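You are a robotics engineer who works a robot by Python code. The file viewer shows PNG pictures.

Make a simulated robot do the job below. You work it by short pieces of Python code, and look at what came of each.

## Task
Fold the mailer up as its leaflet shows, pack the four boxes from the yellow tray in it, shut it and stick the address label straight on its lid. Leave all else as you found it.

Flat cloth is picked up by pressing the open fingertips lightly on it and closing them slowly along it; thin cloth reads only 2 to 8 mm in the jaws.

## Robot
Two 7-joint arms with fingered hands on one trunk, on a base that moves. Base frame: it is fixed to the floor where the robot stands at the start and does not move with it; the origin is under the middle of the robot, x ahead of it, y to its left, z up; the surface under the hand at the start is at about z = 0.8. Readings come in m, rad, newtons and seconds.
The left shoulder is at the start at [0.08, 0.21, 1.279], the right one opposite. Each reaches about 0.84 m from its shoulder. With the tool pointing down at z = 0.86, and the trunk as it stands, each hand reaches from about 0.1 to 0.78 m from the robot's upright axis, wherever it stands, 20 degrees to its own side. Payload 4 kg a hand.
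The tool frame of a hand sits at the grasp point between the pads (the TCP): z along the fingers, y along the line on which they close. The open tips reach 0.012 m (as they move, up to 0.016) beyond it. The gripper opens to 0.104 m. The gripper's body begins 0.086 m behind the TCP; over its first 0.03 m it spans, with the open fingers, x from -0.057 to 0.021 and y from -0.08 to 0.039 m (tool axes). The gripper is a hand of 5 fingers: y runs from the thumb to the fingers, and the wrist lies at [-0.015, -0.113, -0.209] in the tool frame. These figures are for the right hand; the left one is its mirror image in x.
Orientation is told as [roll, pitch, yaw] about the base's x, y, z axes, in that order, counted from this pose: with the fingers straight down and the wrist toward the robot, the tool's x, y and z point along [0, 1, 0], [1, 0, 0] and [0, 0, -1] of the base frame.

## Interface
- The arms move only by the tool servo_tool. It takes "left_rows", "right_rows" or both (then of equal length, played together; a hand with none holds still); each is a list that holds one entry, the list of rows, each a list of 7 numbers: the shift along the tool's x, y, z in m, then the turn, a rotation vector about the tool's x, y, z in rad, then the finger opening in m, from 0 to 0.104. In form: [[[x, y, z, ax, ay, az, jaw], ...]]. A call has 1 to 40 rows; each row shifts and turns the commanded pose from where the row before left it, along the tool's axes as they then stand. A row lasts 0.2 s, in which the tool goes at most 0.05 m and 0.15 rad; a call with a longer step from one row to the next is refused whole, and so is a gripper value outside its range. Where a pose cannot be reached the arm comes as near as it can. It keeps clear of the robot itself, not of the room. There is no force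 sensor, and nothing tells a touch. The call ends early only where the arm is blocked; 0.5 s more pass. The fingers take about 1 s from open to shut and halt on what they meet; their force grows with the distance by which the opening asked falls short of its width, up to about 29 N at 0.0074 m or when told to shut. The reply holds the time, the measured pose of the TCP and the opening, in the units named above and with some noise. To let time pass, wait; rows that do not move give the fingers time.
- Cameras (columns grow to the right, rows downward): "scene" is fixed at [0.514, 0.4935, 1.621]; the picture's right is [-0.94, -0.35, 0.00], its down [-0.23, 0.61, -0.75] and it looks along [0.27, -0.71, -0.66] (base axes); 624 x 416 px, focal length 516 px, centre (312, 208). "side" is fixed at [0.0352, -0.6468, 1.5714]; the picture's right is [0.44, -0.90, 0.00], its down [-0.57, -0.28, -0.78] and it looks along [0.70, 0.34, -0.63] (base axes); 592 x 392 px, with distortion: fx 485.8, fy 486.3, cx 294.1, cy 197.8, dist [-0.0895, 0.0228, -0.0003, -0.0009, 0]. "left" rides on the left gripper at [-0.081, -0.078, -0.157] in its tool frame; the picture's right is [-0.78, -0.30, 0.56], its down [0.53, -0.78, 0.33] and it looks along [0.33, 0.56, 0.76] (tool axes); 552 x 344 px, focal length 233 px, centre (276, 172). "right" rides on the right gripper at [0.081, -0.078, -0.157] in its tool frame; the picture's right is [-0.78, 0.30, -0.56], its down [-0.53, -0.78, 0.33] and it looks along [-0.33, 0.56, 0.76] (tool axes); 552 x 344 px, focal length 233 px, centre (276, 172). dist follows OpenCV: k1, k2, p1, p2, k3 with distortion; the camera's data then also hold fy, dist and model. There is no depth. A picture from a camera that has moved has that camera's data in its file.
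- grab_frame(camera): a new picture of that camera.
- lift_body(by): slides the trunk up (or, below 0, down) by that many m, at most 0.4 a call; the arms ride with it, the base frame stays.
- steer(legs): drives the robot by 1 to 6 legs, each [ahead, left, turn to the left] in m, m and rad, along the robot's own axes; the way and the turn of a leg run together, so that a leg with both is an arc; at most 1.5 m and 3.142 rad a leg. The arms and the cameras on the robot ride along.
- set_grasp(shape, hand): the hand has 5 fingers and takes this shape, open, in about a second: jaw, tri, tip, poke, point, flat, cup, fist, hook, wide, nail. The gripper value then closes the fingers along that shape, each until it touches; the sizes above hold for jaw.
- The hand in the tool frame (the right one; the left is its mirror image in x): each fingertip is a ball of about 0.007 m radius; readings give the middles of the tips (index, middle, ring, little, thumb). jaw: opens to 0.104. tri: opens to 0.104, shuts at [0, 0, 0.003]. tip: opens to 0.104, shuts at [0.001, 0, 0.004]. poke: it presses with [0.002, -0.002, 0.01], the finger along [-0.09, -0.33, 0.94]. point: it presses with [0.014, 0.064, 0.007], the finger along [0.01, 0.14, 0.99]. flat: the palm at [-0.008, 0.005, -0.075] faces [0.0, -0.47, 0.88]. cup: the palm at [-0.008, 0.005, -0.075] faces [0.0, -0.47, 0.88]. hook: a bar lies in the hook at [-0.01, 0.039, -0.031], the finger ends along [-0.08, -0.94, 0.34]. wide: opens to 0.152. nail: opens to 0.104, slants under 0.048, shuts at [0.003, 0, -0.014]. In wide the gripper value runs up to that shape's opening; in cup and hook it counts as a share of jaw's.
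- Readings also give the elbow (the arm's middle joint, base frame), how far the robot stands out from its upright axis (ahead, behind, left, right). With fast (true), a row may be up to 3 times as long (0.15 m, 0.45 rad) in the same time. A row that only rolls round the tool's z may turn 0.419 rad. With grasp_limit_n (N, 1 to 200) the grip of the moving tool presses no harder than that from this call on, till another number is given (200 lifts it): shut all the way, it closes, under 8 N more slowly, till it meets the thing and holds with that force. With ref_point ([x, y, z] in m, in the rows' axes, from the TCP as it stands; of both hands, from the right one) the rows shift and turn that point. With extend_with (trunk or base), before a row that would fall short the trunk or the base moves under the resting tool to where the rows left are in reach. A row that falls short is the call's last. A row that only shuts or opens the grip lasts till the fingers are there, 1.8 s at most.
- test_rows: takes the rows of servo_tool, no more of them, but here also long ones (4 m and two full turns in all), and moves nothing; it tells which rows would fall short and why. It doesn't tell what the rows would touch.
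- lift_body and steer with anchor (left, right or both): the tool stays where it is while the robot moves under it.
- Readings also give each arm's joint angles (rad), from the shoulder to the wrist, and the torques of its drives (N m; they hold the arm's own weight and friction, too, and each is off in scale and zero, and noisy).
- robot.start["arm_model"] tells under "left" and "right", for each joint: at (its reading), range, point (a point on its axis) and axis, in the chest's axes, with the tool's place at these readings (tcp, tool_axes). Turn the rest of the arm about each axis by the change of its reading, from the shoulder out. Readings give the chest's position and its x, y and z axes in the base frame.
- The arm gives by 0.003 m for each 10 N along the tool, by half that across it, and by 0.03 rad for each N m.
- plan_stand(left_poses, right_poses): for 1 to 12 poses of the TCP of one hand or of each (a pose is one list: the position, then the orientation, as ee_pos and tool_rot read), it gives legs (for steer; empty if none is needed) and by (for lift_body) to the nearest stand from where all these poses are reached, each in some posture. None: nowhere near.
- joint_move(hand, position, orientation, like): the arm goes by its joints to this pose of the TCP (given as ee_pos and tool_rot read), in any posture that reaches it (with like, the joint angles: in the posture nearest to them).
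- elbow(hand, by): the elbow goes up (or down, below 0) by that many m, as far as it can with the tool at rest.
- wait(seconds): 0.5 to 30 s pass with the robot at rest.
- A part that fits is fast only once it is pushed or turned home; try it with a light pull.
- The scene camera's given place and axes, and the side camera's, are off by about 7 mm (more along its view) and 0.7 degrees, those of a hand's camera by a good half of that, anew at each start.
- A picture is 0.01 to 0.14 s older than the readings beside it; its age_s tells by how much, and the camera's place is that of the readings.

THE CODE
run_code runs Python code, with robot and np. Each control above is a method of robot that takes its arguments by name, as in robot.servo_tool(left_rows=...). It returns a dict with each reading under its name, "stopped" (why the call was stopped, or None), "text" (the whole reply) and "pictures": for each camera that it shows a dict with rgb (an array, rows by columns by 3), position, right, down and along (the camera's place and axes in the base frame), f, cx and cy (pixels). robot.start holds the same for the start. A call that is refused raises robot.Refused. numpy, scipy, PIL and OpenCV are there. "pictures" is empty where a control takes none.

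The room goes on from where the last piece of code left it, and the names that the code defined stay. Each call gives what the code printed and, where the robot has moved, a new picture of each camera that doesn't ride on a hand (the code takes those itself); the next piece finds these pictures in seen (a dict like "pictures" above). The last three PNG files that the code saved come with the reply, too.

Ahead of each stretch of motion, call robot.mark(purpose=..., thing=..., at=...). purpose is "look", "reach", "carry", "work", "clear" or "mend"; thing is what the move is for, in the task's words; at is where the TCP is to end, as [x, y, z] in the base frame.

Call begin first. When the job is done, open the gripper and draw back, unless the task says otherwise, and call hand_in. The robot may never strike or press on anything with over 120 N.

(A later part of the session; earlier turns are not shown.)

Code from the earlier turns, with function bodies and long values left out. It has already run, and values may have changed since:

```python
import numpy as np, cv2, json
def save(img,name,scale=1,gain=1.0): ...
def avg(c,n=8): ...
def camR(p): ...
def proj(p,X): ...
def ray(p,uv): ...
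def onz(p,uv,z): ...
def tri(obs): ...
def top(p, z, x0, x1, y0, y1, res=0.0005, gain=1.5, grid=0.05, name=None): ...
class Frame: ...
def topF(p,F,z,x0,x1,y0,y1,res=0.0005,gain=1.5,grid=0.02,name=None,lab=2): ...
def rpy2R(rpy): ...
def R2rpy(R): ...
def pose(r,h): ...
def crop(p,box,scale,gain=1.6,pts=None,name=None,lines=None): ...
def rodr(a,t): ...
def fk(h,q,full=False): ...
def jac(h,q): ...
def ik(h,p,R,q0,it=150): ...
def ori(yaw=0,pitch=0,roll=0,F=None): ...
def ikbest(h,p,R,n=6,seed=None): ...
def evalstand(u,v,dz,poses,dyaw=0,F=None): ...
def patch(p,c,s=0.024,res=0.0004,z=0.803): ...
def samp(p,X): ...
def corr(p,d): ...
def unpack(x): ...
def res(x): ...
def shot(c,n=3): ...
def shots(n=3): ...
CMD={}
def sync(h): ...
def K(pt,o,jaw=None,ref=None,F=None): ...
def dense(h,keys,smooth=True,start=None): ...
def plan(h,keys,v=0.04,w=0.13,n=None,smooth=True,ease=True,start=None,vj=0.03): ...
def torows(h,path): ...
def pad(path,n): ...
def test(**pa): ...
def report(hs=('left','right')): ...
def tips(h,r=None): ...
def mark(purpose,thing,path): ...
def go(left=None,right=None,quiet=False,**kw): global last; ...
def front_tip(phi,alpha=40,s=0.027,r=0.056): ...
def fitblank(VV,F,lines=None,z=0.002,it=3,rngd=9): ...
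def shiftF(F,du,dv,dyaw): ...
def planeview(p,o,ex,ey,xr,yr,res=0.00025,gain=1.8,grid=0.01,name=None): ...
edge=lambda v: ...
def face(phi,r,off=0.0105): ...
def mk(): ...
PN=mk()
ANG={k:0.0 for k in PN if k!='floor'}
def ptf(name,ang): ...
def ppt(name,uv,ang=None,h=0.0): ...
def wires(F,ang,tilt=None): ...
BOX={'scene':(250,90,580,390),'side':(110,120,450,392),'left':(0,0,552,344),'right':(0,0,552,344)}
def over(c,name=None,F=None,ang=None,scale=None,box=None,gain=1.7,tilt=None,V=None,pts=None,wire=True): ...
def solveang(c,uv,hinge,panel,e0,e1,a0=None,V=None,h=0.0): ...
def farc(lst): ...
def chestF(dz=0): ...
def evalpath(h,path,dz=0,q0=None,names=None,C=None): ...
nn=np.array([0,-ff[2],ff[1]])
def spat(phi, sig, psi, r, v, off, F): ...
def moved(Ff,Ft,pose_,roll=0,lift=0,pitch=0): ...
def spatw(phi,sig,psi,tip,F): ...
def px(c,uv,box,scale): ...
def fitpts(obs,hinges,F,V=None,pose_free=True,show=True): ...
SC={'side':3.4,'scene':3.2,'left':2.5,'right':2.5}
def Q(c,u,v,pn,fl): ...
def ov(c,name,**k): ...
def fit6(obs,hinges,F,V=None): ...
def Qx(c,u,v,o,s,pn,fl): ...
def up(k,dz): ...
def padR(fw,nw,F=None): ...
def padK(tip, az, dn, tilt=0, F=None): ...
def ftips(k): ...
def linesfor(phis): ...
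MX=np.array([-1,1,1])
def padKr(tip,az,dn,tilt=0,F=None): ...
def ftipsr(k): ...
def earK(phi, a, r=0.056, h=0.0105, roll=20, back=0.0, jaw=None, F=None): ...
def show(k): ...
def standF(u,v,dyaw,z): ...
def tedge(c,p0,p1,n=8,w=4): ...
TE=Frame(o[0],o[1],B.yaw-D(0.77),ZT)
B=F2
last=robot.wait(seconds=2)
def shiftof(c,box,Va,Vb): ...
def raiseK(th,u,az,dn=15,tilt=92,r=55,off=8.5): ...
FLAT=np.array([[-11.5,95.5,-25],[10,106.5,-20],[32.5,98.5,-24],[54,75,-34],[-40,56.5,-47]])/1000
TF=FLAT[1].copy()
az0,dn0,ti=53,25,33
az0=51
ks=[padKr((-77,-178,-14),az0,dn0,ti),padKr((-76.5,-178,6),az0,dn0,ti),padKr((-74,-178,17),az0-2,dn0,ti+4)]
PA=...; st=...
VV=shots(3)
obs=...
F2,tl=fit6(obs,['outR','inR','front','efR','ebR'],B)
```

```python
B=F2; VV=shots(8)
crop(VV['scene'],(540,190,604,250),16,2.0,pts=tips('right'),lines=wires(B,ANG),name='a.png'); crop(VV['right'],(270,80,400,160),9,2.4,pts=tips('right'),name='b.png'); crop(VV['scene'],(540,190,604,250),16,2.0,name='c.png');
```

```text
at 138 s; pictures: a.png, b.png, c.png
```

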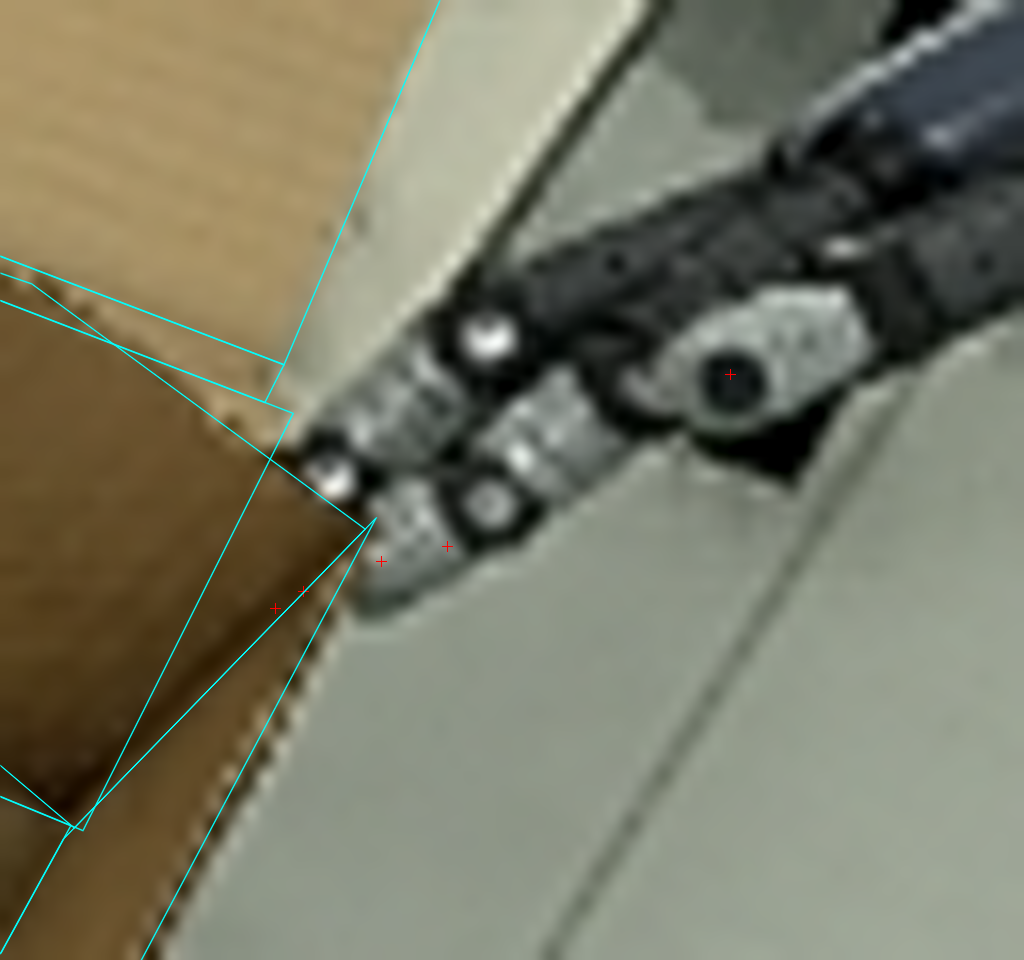

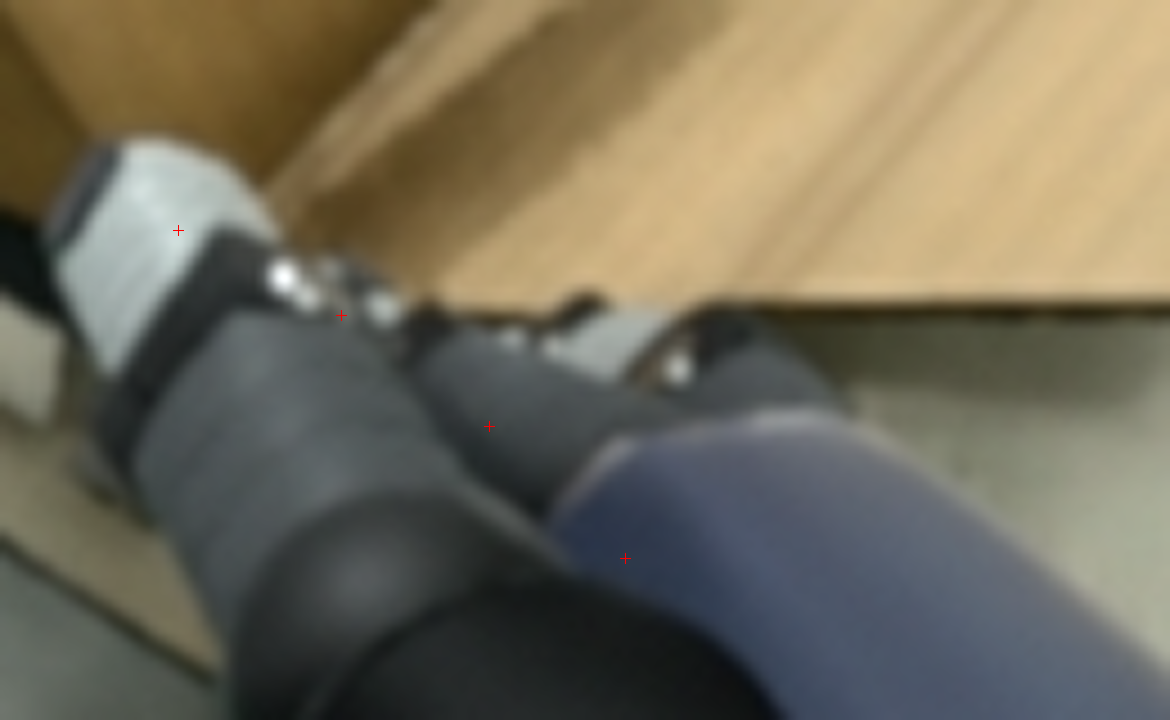

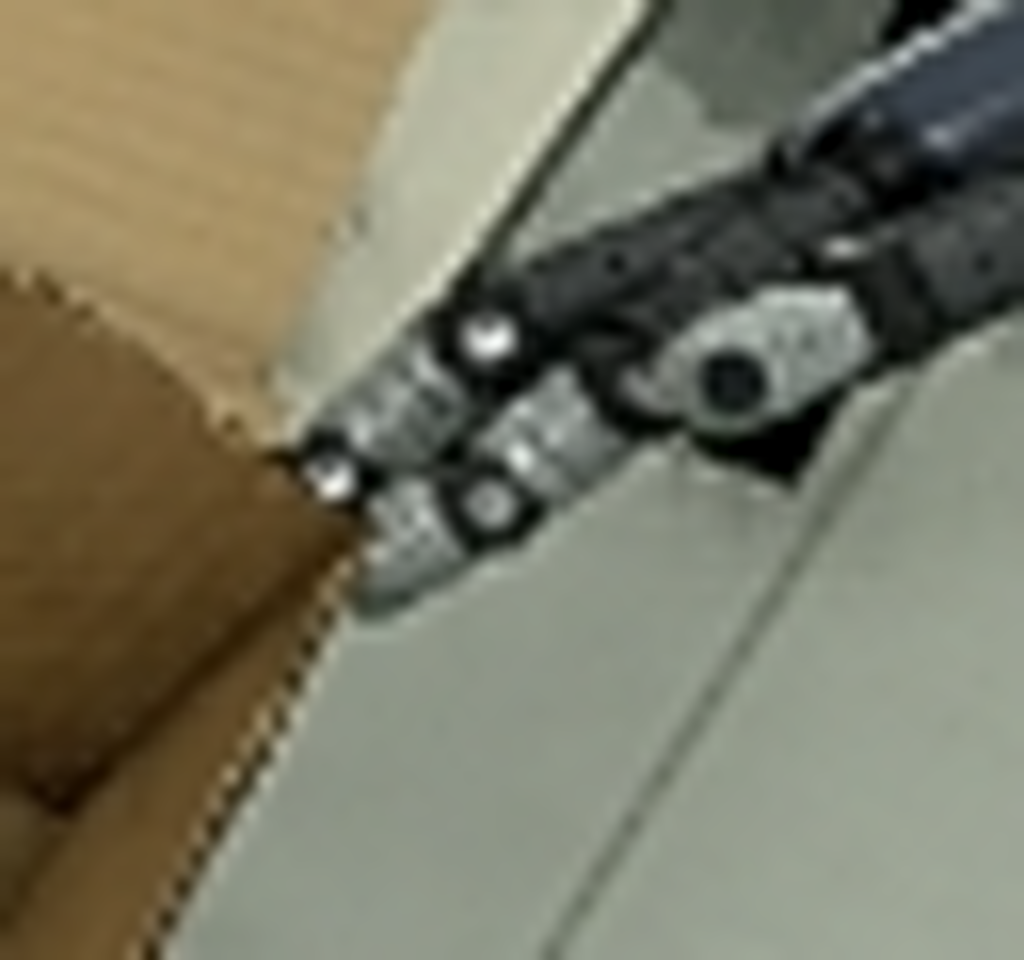

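```python
import inspect
VV=shots(3)
report()
ov('side','a.png'); ov('scene','b.png'); ov('right','c.png')
print(PN)
print(FLAT,TF)
print(BOX,SC)
```

```text
left tcp [31.7 95.  16.9] ypr [-73.8   0.3  17.1] err [ 0.8 -2.2 13.2] [-0.8 -0.6  0.3] gap 0.0001 q [ 1.26  0.78 -2.05  1.72  0.78 -0.65 -0.61] tau [-0.4, 1.99, -4.21, -2.35, 0.19, -2.9, 0.05]
right tcp [-193.9 -197.9   22.4] ypr [24.2  7.3 46.6] err [-1.9 -2.  -0.6] [-0.4  0.6  0.2] gap 0.0001 q [ 1.84  1.13 -2.52  1.68  2.17 -0.7  -0.83] tau [-0.26, 5.98, 5.03, 5.81, 1.38, 0.18, -0.25]
{'floor': (None, None, None, [(-81.3, -125.7), (81.3, -125.7), (81.3, 125.7), (-81.3, 125.7)]), 'front': ('floor', (-81.3, 0), (0, 1), [(-81.3, -122.4), (-156.5, -122.4), (-156.5, -10), (-150, -7), (-146.5, 0), (-150, 7), (-156.5, 10), (-156.5, 122.4), (-81.3, 122.4)]), 'back': ('floor', (81.3, 0), (0, -1), [(81.3, -122.4), (156.3, -122.4), (156.3, 122.4), (81.3, 122.4)]), 'lid': ('back', (156.3, 0), (0, -1), [(156.3, -114.2), (315.6, -114.2), (315.6, 114.2), (156.3, 114.2)]), 'tuck': ('lid', (315.6, 0), (0, -1), [(315.6, -109.3), (368, -109.3), (379, -105), (384, -94), (384, 94), (379, 105), (368, 109.3), (315.6, 109.3)]), 'efL': ('front', (0, 122.4), (1, 0), [(-84, 122.4), (-84, 196), (-87, 199.2), (-139, 199.2), (-150.5, 175), (-154, 122.4)]), 'ebL': ('back', (0, 122.4), (1, 0), [(84, 122.4), (84, 196), (87, 199.2), (139, 199.2), (150.5, 175), (154, 122.4)]), 'outL': ('floor', (0, 125.7), (1, 0), [(-83, 125.7), (-83, 201.2), (83, 201.2), (83, 125.7)]), 'spL': ('outL', (0, 201.2), (1, 0), [(-79, 201.2), (-79, 208.2), (79, 208.2), (79, 201.2)]), 'inL': ('spL', (0, 208.2), (1, 0), [(-79, 208.2), (-75.5, 280), (-58, 280), (-57, 283), (-30, 283), (-29, 280), (29, 280), (30, 283), (57, 283), (58, 280), (75.5, 280), (79, 208.2)]), 'dL':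 ('lid', (0, 114.2), (1, 0), [(158.5, 114.2), (161, 128), (170, 143), (188, 160), (208, 172), (228, 180), (287, 180), (309, 114.2)]), 'efR': ('front', (0, -122.4), (-1, 0), [(-84, -122.4), (-84, -196), (-87, -199.2), (-139, -199.2), (-150.5, -175), (-154, -122.4)]), 'ebR': ('back', (0, -122.4), (-1, 0), [(84, -122.4), (84, -196), (87, -199.2), (139, -199.2), (150.5, -175), (154, -122.4)]), 'outR': ('floor', (0, -125.7), (-1, 0), [(-83, -125.7), (-83, -201.2), (83, -201.2), (83, -125.7)]), 'spR': ('outR', (0, -201.2), (-1, 0), [(-79, -201.2), (-79, -208.2), (79, -208.2), (79, -201.2)]), 'inR': ('spR', (0, -208.2), (-1, 0), [(-79, -208.2), (-75.5, -280), (-58, -280), (-57, -283), (-30, -283), (-29, -280), (29, -280), (30, -283), (57, -283), (58, -280), (75.5, -280), (79, -208.2)]), 'dR': ('lid', (0, -114.2), (-1, 0), [(158.5, -114.2), (161, -128), (170, -143), (188, -160), (208, -172), (228, -180), (287, -180), (309, -114.2)])}
[[-0.0115  0.0955 -0.025 ]
 [ 0.01    0.1065 -0.02  ]
 [ 0.0325  0.0985 -0.024 ]
 [ 0.054   0.075  -0.034 ]
 [-0.04    0.0565 -0.047 ]] [ 0.01    0.1065 -0.02  ]
{'scene': (230, 60, 600, 416), 'side': (60, 60, 450, 392), 'left': (0, 0, 552, 344), 'right': (0, 0, 552, 344)} {'side': 3.4, 'scene': 3.2, 'left': 2.5, 'right': 2.5}
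at 138 s; pictures: a.png, b.png, c.png
```

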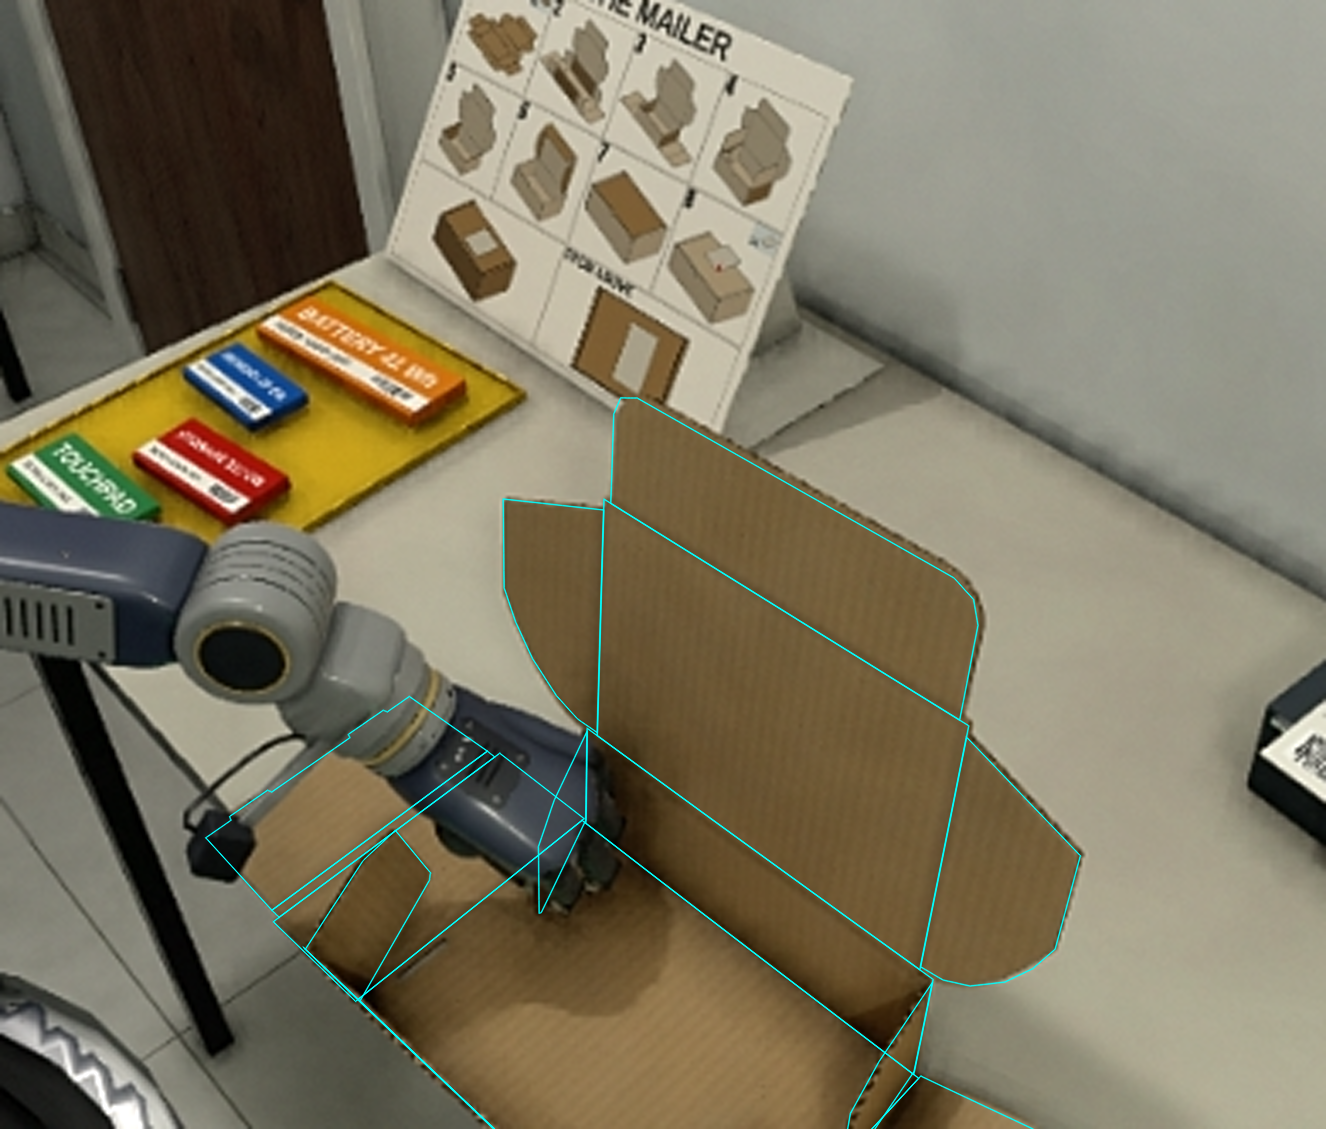

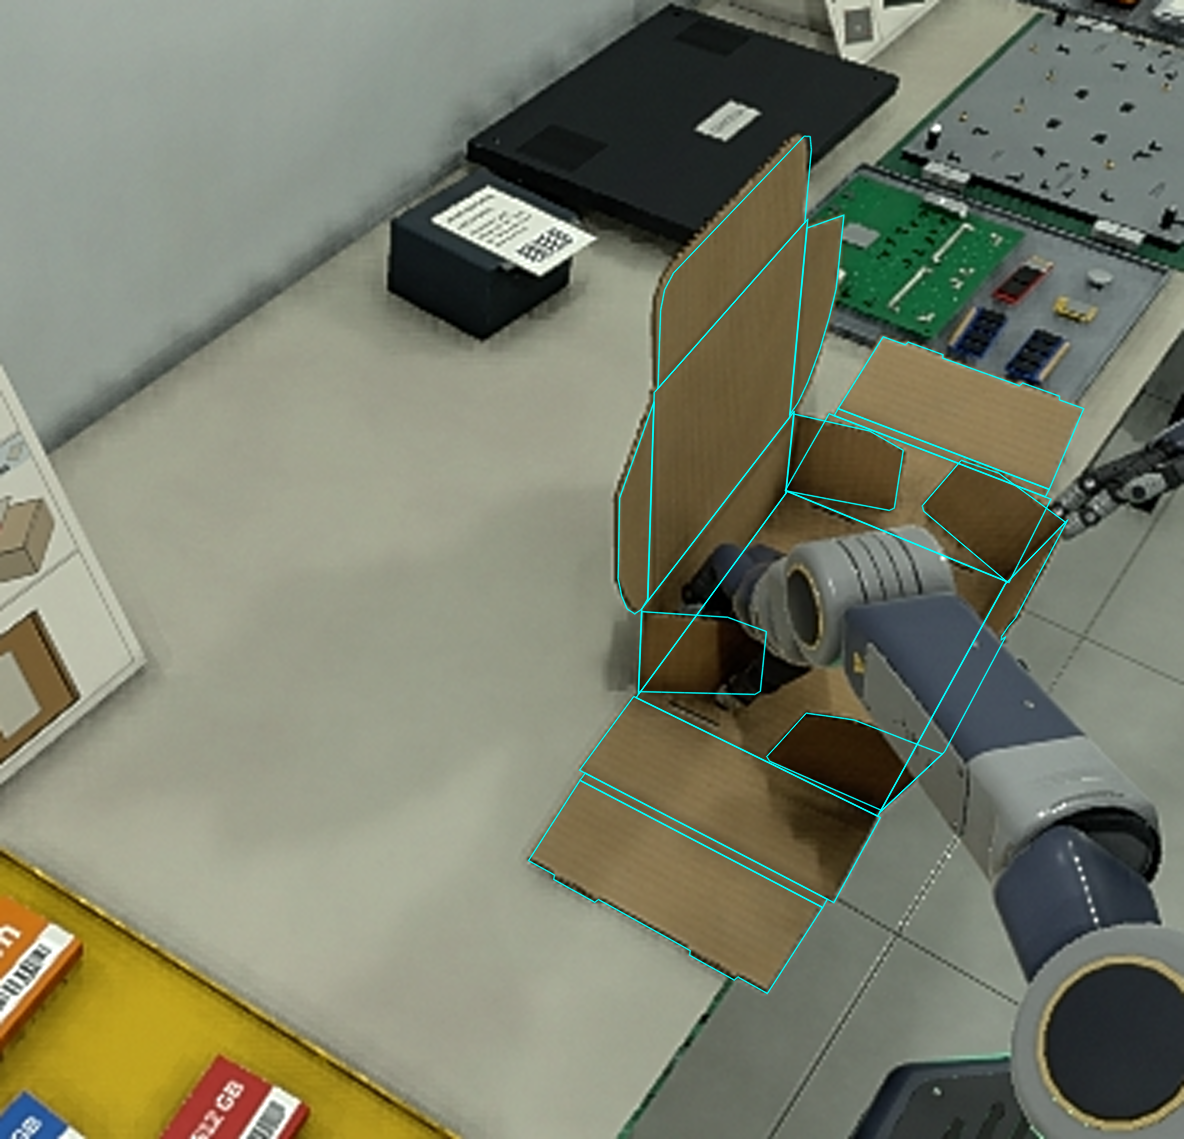

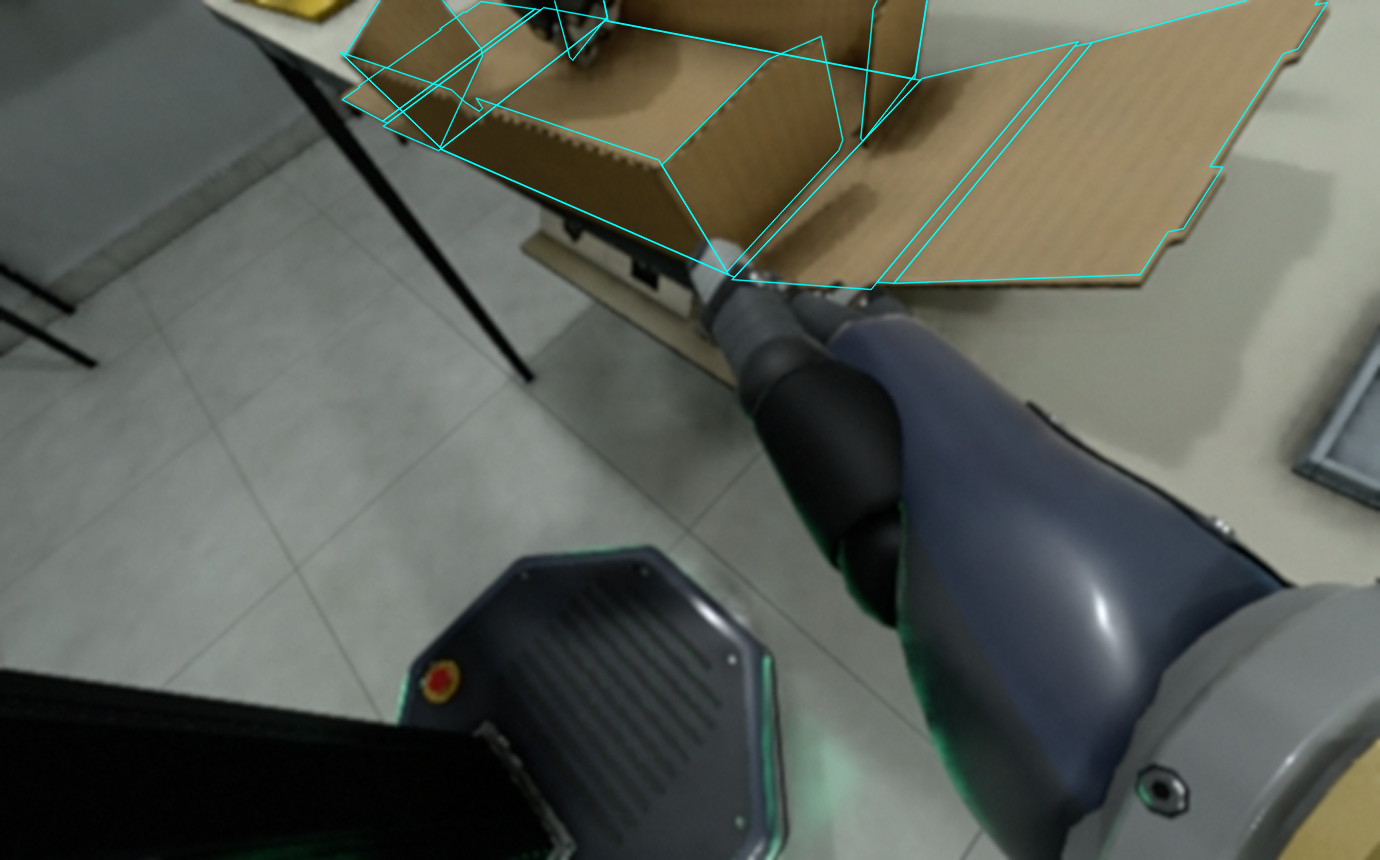

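```python
T=tips('right'); print((B.l(T)*1000).round(1)); print(ftipsr((CMD['right'][0],CMD['right'][1])))
crop(VV['scene'],(520,170,624,260),11,2.2,pts=T,lines=wires(B,ANG),name='a.png')
crop(VV['right'],(260,70,420,170),8,2.2,pts=T,lines=wires(B,ANG),name='b.png')
crop(VV['right'],(260,70,420,170),8,2.6,name='c.png')
print(last['text'])
```

```text
[[-102.7 -166.    33.7]
 [ -92.  -175.5   11.3]
 [ -93.6 -193.9    1.6]
 [-107.5 -224.3   -4.7]
 [-132.4 -177.5   75.9]]
[[ -99. -165.   37.]
 [ -86. -172.   17.]
 [ -87. -193.    4.]
 [-100. -223.   -2.]
 [-131. -176.   77.]]
clock: 137.4
left_ee_pos: [0.478, -0.2763, 0.8169]
left_tool_rot: [0.298, 0.005, -1.564]
left_finger_gap: 0.0001
left_shape: jaw
left_fingertips: [[-0.0063, 0.0041, 0.0024], [0.0102, 0.0037, 0.0022], [0.0275, 0.0012, -0.0008], [0.0412, 0.003, -0.0121], [-0.0012, -0.0079, 0.0018]]
left_joint angles: [1.258, 0.78, -2.053, 1.716, 0.782, -0.654, -0.611]
left_joint torques: [-0.4, 1.99, -4.21, -2.35, 0.19, -2.9, 0.05]
left_elbow: [0.3108, 0.1081, 1.0684]
right_ee_pos: [0.181, -0.4966, 0.8224]
right_tool_rot: [0.814, 0.128, 0.147]
right_finger_gap: 0.0001
right_shape: flat
right_fingertips: [[0.0113, 0.0941, -0.0222], [-0.0132, 0.1027, -0.017], [-0.0321, 0.095, -0.0213], [-0.0541, 0.0709, -0.0308], [0.04, 0.0571, -0.0469]]
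right_joint angles: [1.836, 1.126, -2.52, 1.676, 2.168, -0.698, -0.831]
right_joint torques: [-0.26, 5.98, 5.03, 5.81, 1.38, 0.18, -0.25]
right_elbow: [-0.1182, -0.6963, 1.1638]
right joints allow a turn about the tool's z of: [0.175, -2.618]
trunk travel left (down, up): [-0.653, 0.187]
robot x, y, heading: [0.0465, -0.2495, -0.339]
stands out: [0.466, 0.27, 0.498, 0.547]
chest position: [0.045, -0.251, 1.2784]
chest axes: [[0.9428, -0.3334, 0.0007], [0.3334, 0.9428, 0.001], [-0.001, -0.0007, 1.0]]
at 138 s; pictures: a.png, b.png, c.png
```

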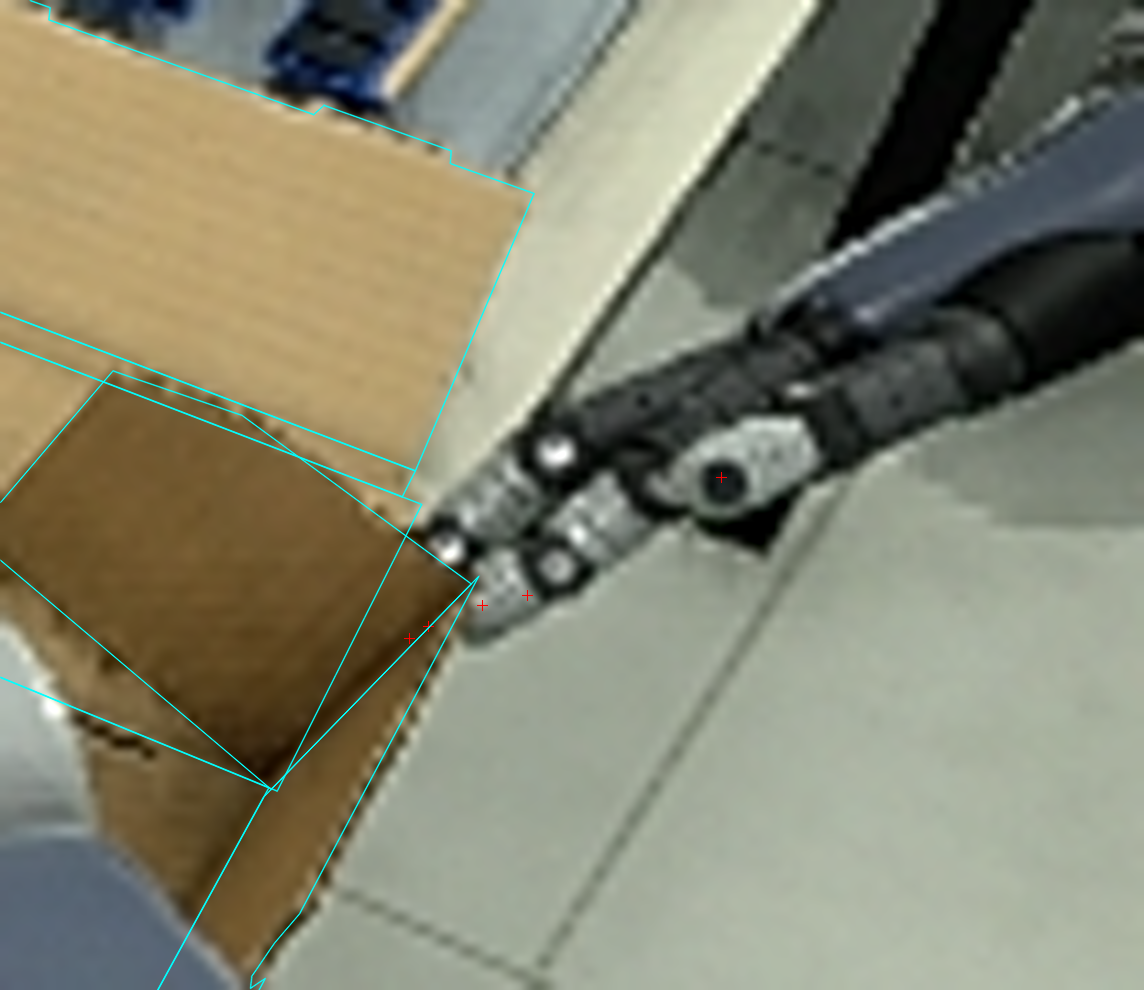

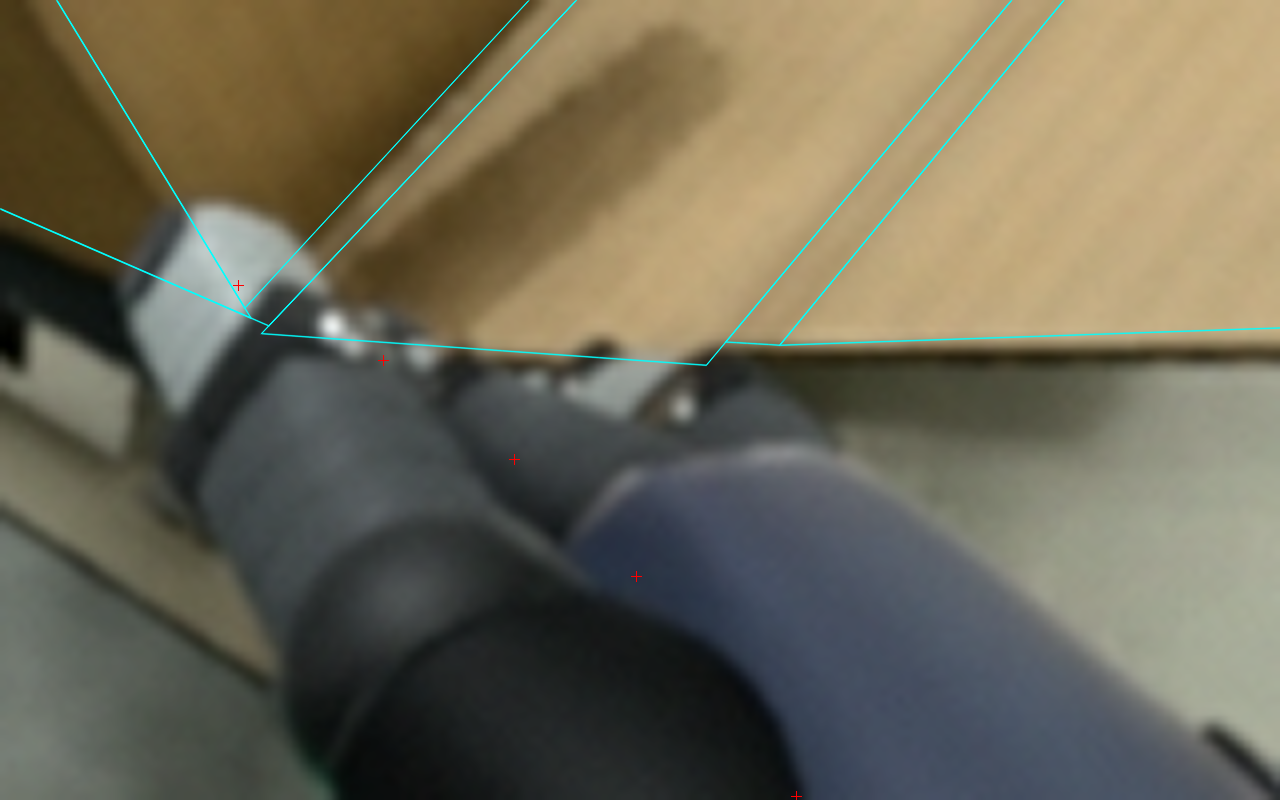

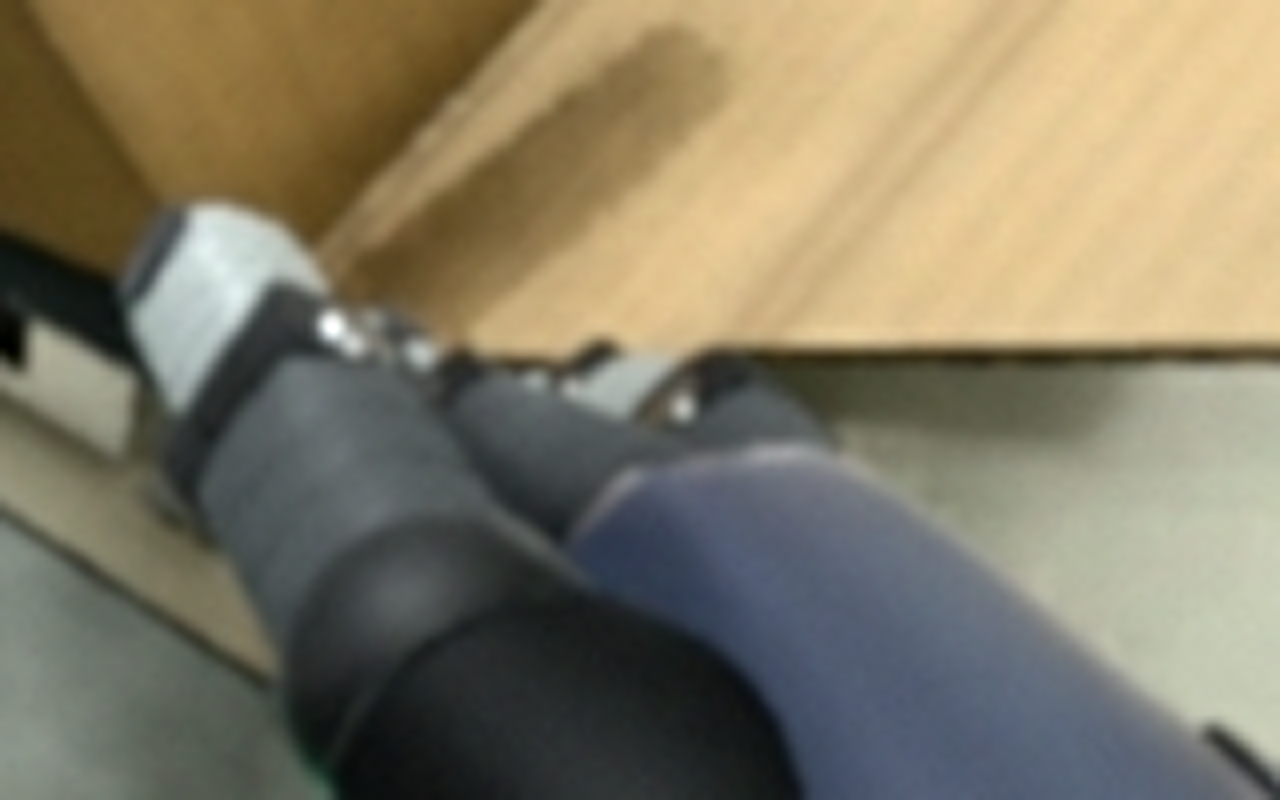

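```python
def pang(P):  # panel angle at which a ball of radius 7 at P (mm,B) touches the underside
    a=-(P[1]+125.7); z=P[2]-1.5; r=np.hypot(a,z); return np.degrees(np.arctan2(z,a)+np.arcsin(min(1,8.5/r))),r
print('table edge in B', (B.l(TE.w([0,-0.19,0]))*1000).round(1))
keys=[raiseK(31,-86,52,25,52,r=50,off=4),raiseK(42,-85,60,25,75,r=52,off=5),raiseK(54,-81,66,25,96,r=54,off=7)]
path=plan('right',keys,v=0.02,w=0.10)
for k in path:
    T=ftipsr(k); nb=-(B.R.T@k[1]@(nn*MX))
    print(T[:4].tolist(),'| back u,ang',[(int((t+9*nb)[0]),round(pang(t+9*nb)[0])) for t in T[:4]])
evalpath('right',path,q0=np.array(last['right_joint angles']))
test(right=path)
```

```text
table edge in B [ -86.4 -192.1    0. ]
[[-99.0, -165.0, 38.0], [-86.0, -172.0, 18.0], [-86.0, -193.0, 6.0], [-98.0, -223.0, 1.0]] | back u,ang [(-92, 53), (-79, 33), (-79, 15), (-91, 8)]
[[-100.0, -165.0, 39.0], [-86.0, -171.0, 20.0], [-84.0, -193.0, 9.0], [-93.0, -224.0, 4.0]] | back u,ang [(-93, 54), (-79, 36), (-77, 18), (-86, 9)]
[[-102.0, -164.0, 40.0], [-86.0, -171.0, 22.0], [-82.0, -193.0, 12.0], [-89.0, -225.0, 9.0]] | back u,ang [(-95, 56), (-79, 39), (-75, 20), (-82, 12)]
[[-104.0, -164.0, 41.0], [-86.0, -171.0, 24.0], [-81.0, -192.0, 16.0], [-86.0, -225.0, 13.0]] | back u,ang [(-97, 58), (-79, 41), (-74, 24), (-79, 15)]
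[[-105.0, -164.0, 41.0], [-86.0, -170.0, 26.0], [-79.0, -192.0, 19.0], [-82.0, -225.0, 17.0]] | back u,ang [(-99, 58), (-80, 44), (-73, 27), (-76, 17)]
[[-106.0, -164.0, 41.0], [-86.0, -170.0, 28.0], [-77.0, -191.0, 22.0], [-78.0, -225.0, 22.0]] | back u,ang [(-100, 59), (-80, 46), (-71, 30), (-72, 20)]
[[-106.0, -164.0, 41.0], [-85.0, -169.0, 29.0], [-75.0, -190.0, 25.0], [-74.0, -224.0, 26.0]] | back u,ang [(-101, 60), (-80, 48), (-70, 33), (-69, 23)]
[[-107.0, -165.0, 42.0], [-85.0, -168.0, 31.0], [-73.0, -189.0, 28.0], [-70.0, -222.0, 30.0]] | back u,ang [(-102, 60), (-80, 51), (-68, 36), (-65, 26)]
[[-108.0, -165.0, 42.0], [-85.0, -168.0, 33.0], [-71.0, -188.0, 31.0], [-67.0, -220.0, 35.0]] | back u,ang [(-104, 60), (-81, 53), (-67, 39), (-63, 29)]
[[-108.0, -165.0, 43.0], [-85.0, -167.0, 35.0], [-70.0, -186.0, 35.0], [-64.0, -218.0, 40.0]] | back u,ang [(-104, 61), (-81, 56), (-66, 43), (-60, 32)]
[[-108.0, -165.0, 43.0], [-84.0, -166.0, 37.0], [-68.0, -184.0, 39.0], [-61.0, -216.0, 46.0]] | back u,ang [(-105, 62), (-81, 58), (-65, 46), (-58, 36)]
[[-107.0, -165.0, 43.0], [-83.0, -165.0, 39.0], [-66.0, -182.0, 42.0], [-57.0, -213.0, 51.0]] | back u,ang [(-105, 62), (-81, 60), (-64, 49), (-55, 39)]
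[[-106.0, -166.0, 43.0], [-82.0, -164.0, 40.0], [-64.0, -180.0, 45.0], [-54.0, -210.0, 56.0]] | back u,ang [(-105, 62), (-81, 62), (-63, 52), (-53, 43)]
[[-105.0, -166.0, 43.0], [-81.0, -163.0, 41.0], [-63.0, -179.0, 47.0], [-53.0, -209.0, 58.0]] | back u,ang [(-104, 62), (-80, 63), (-62, 54), (-52, 44)]
0     err 0.000 0.00 marg 0.04 j1 [ 1.83  1.12 -2.5   1.67  2.14 -0.71 -0.85] elb [-0.   -0.47 -0.12] wr [ 0.21 -0.37 -0.31] wr_h 0.171
1     err 0.000 0.00 marg 0.06 j1 [ 1.81  1.13 -2.49  1.69  2.1  -0.7  -0.89] elb [-0.   -0.48 -0.11] wr [ 0.21 -0.37 -0.3 ] wr_h 0.177
2     err 0.000 0.00 marg 0.07 j1 [ 1.8   1.14 -2.47  1.7   2.06 -0.69 -0.92] elb [ 0.   -0.48 -0.11] wr [ 0.22 -0.37 -0.3 ] wr_h 0.182
3     err 0.000 0.00 marg 0.08 j1 [ 1.78  1.15 -2.46  1.71  2.02 -0.68 -0.97] elb [ 0.01 -0.48 -0.11] wr [ 0.22 -0.37 -0.29] wr_h 0.187
4     err 0.000 0.00 marg 0.10 j1 [ 1.77  1.16 -2.46  1.72  1.99 -0.67 -1.01] elb [ 0.01 -0.48 -0.11] wr [ 0.22 -0.37 -0.29] wr_h 0.192
5     err 0.000 0.00 marg 0.11 j1 [ 1.76  1.17 -2.44  1.73  1.96 -0.66 -1.06] elb [ 0.01 -0.48 -0.1 ] wr [ 0.23 -0.37 -0.28] wr_h 0.196
6     err 0.000 0.00 marg 0.12 j1 [ 1.74  1.17 -2.44  1.74  1.92 -0.65 -1.1 ] elb [ 0.02 -0.48 -0.1 ] wr [ 0.23 -0.37 -0.28] wr_h 0.200
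7     err 0.000 0.00 marg 0.13 j1 [ 1.73  1.18 -2.43  1.75  1.89 -0.63 -1.16] elb [ 0.02 -0.49 -0.1 ] wr [ 0.23 -0.37 -0.27] wr_h 0.204
8     err 0.000 0.00 marg 0.14 j1 [ 1.73  1.19 -2.42  1.76  1.87 -0.62 -1.22] elb [ 0.02 -0.49 -0.1 ] wr [ 0.23 -0.37 -0.27] wr_h 0.207
9     err 0.000 0.00 marg 0.14 j1 [ 1.72  1.19 -2.42  1.77  1.85 -0.6  -1.28] elb [ 0.02 -0.49 -0.1 ] wr [ 0.23 -0.36 -0.27] wr_h 0.210
10    err 0.000 0.00 marg 0.15 j1 [ 1.72  1.2  -2.42  1.78  1.84 -0.58 -1.35] elb [ 0.02 -0.49 -0.09] wr [ 0.24 -0.36 -0.27] wr_h 0.213
11    err 0.000 0.00 marg 0.15 j1 [ 1.71  1.2  -2.41  1.79  1.82 -0.56 -1.42] elb [ 0.02 -0.49 -0.09] wr [ 0.24 -0.36 -0.26] wr_h 0.215
12    err 0.000 0.00 marg 0.16 j1 [ 1.71  1.2  -2.41  1.8   1.8  -0.54 -1.48] elb [ 0.03 -0.49 -0.09] wr [ 0.24 -0.36 -0.26] wr_h 0.217
13    err 0.000 0.00 marg 0.16 j1 [ 1.71  1.2  -2.4   1.8   1.8  -0.53 -1.51] elb [ 0.03 -0.49 -0.09] wr [ 0.24 -0.36 -0.26] wr_h 0.218
right 14 every row is in reach
at 138 s; pictures: scene, side
```

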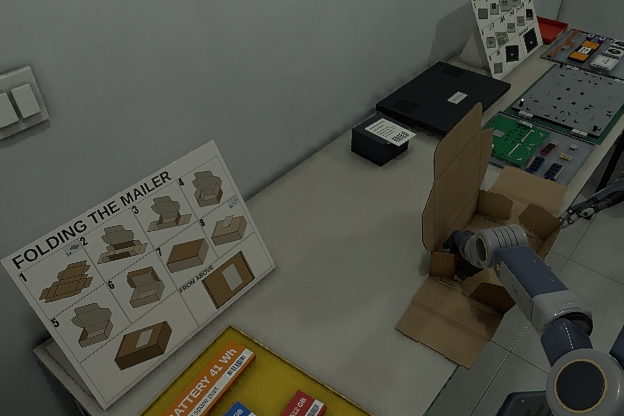

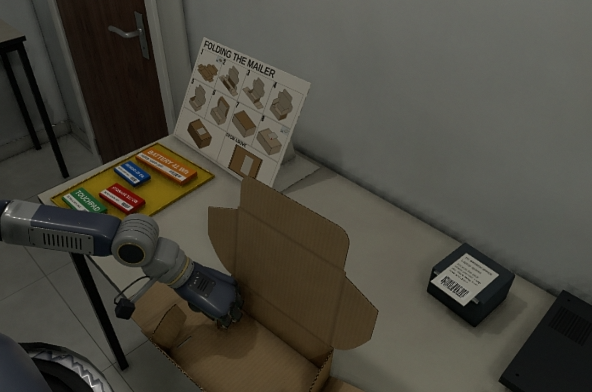

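```python
keys=[padKr((-86,-173,20),54,25,60),padKr((-85,-175,20),62,27,85),padKr((-82,-177,20),67,28,105),padKr((-70,-176,24),70,28,107)]
path=plan('right',keys,v=0.02,w=0.12)
for k in path:
    T=ftipsr(k); nb=-(B.R.T@k[1]@(nn*MX))
    print(T[:5].tolist(),'| back u,ang',[(int((t+9*nb)[0]),round(pang(t+9*nb)[0])) for t in T[:4]], 'cam',(B.l(k[0]+k[1]@np.array([0.081,-0.078,-0.157]))*1000).round())
evalpath('right',path[-3:],q0=np.array(last['right_joint angles']))
r=robot.test_rows(right_rows=[torows('right',path)]); print(r['text'][:200])
if 'every row is in reach' in r['text']:
    mark('work','right side wall of the mailer',path); go(right=path)
    VV=shots(3); print((B.l(tips('right'))*1000).round(1))
    ov('scene','a.png'); ov('right','b.png')
```

```text
[[-99.0, -166.0, 37.0], [-86.0, -172.0, 17.0], [-85.0, -193.0, 6.0], [-97.0, -224.0, 0.0], [-133.0, -177.0, 76.0]] | back u,ang [(-92, 52), (-79, 32), (-78, 15), (-90, 7)] cam [-223. -273.  196.]
[[-100.0, -166.0, 36.0], [-85.0, -172.0, 18.0], [-82.0, -194.0, 8.0], [-91.0, -226.0, 3.0], [-136.0, -177.0, 74.0]] | back u,ang [(-93, 52), (-78, 34), (-75, 17), (-84, 9)] cam [-227. -274.  193.]
[[-102.0, -166.0, 35.0], [-85.0, -173.0, 19.0], [-80.0, -195.0, 10.0], [-87.0, -227.0, 7.0], [-140.0, -178.0, 71.0]] | back u,ang [(-95, 52), (-78, 35), (-73, 19), (-80, 11)] cam [-232. -275.  190.]
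[[-104.0, -167.0, 35.0], [-86.0, -173.0, 20.0], [-78.0, -195.0, 12.0], [-82.0, -228.0, 11.0], [-143.0, -180.0, 68.0]] | back u,ang [(-98, 53), (-80, 37), (-72, 21), (-76, 14)] cam [-236. -277.  186.]
[[-106.0, -168.0, 34.0], [-86.0, -173.0, 20.0], [-77.0, -195.0, 15.0], [-79.0, -228.0, 15.0], [-147.0, -182.0, 65.0]] | back u,ang [(-100, 52), (-80, 38), (-71, 24), (-73, 16)] cam [-241. -279.  182.]
[[-108.0, -169.0, 32.0], [-86.0, -174.0, 20.0], [-75.0, -195.0, 16.0], [-74.0, -228.0, 18.0], [-149.0, -184.0, 62.0]] | back u,ang [(-103, 51), (-81, 38), (-70, 25), (-69, 18)] cam [-244. -282.  177.]
[[-108.0, -170.0, 30.0], [-86.0, -174.0, 20.0], [-73.0, -194.0, 18.0], [-70.0, -227.0, 22.0], [-150.0, -187.0, 57.0]] | back u,ang [(-103, 49), (-81, 39), (-68, 27), (-65, 21)] cam [-245. -286.  172.]
[[-108.0, -172.0, 28.0], [-85.0, -174.0, 20.0], [-71.0, -194.0, 20.0], [-65.0, -226.0, 26.0], [-151.0, -191.0, 53.0]] | back u,ang [(-104, 47), (-81, 39), (-67, 29), (-61, 23)] cam [-247. -291.  166.]
[[-109.0, -174.0, 26.0], [-85.0, -175.0, 20.0], [-69.0, -193.0, 22.0], [-62.0, -225.0, 30.0], [-152.0, -195.0, 50.0]] | back u,ang [(-106, 45), (-82, 39), (-66, 31), (-59, 26)] cam [-249. -296.  160.]
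[[-110.0, -176.0, 25.0], [-86.0, -176.0, 21.0], [-69.0, -193.0, 25.0], [-60.0, -223.0, 35.0], [-153.0, -199.0, 46.0]] | back u,ang [(-108, 43), (-84, 40), (-67, 33), (-58, 29)] cam [-252. -302.  153.]
[[-110.0, -178.0, 23.0], [-86.0, -176.0, 21.0], [-69.0, -192.0, 27.0], [-59.0, -221.0, 40.0], [-154.0, -203.0, 41.0]] | back u,ang [(-109, 40), (-85, 40), (-68, 35), (-58, 32)] cam [-254. -308.  145.]
[[-108.0, -180.0, 21.0], [-84.0, -177.0, 20.0], [-66.0, -191.0, 29.0], [-55.0, -219.0, 43.0], [-151.0, -208.0, 37.0]] | back u,ang [(-108, 37), (-84, 38), (-66, 37), (-55, 34)] cam [-252. -316.  137.]
[[-99.0, -182.0, 22.0], [-75.0, -177.0, 22.0], [-57.0, -189.0, 32.0], [-44.0, -216.0, 47.0], [-140.0, -212.0, 36.0]] | back u,ang [(-99, 37), (-75, 40), (-57, 40), (-44, 37)] cam [-236. -326.  135.]
[[-94.0, -182.0, 23.0], [-70.0, -176.0, 24.0], [-51.0, -188.0, 34.0], [-38.0, -215.0, 49.0], [-134.0, -213.0, 38.0]] | back u,ang [(-95, 38), (-71, 42), (-52, 42), (-39, 38)] cam [-229. -329.  136.]
0     err 0.000 0.00 marg 0.12 j3 [ 1.71  1.2  -2.44  1.78  1.74 -0.45 -1.6 ] elb [ 0.03 -0.49 -0.09] wr [ 0.23 -0.36 -0.27] wr_h 0.208
1     err 0.000 0.00 marg 0.18 j1 [ 1.69  1.17 -2.38  1.75  1.73 -0.52 -1.68] elb [ 0.03 -0.49 -0.1 ] wr [ 0.25 -0.36 -0.27] wr_h 0.210
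2     err 0.000 0.00 marg 0.19 j1 [ 1.68  1.16 -2.34  1.73  1.73 -0.56 -1.69] elb [ 0.03 -0.49 -0.11] wr [ 0.26 -0.36 -0.27] wr_h 0.212
every row is in reach
right fingertips at the last pose, as now bent (base frame): [[0.281, -0.511, 0.822], [0.307, -0.512, 0.828], [0.319, -0.529, 0.833], [0.326, -0.557, 0.85], [0.234, -0.527, 0.839
t 141.0 chest z 1.2776
left tcp [31.5 94.7 16.9] ypr [-73.8   0.2  17. ] err [ 0.6 -2.6 13.2] [-0.8 -0.6  0.3] gap 0.0001 q [ 1.26  0.78 -2.05  1.72  0.78 -0.66 -0.61] tau [-0.5, 2.04, -3.68, -3.0, 0.01, -2.7, -0.03]
right tcp [ -98.  -278.1    4. ] ypr [ 77.9   1.2 -15. ] err [-1.3  1.5  0.2] [-0.3  0.1 -0. ] gap 0.0001 q [ 1.68  1.17 -2.35  1.75  1.71 -0.54 -1.67] tau [-0.96, 7.71, 3.71, 4.46, 0.53, 0.41, 0.11]
[[ -94.7 -182.    20.3]
 [ -70.2 -180.3   17.9]
 [ -52.8 -187.2   33.9]
 [ -39.4 -215.1   47.9]
 [-135.5 -210.9   37.8]]
at 141 s; pictures: scene, side, a.png, b.png
```

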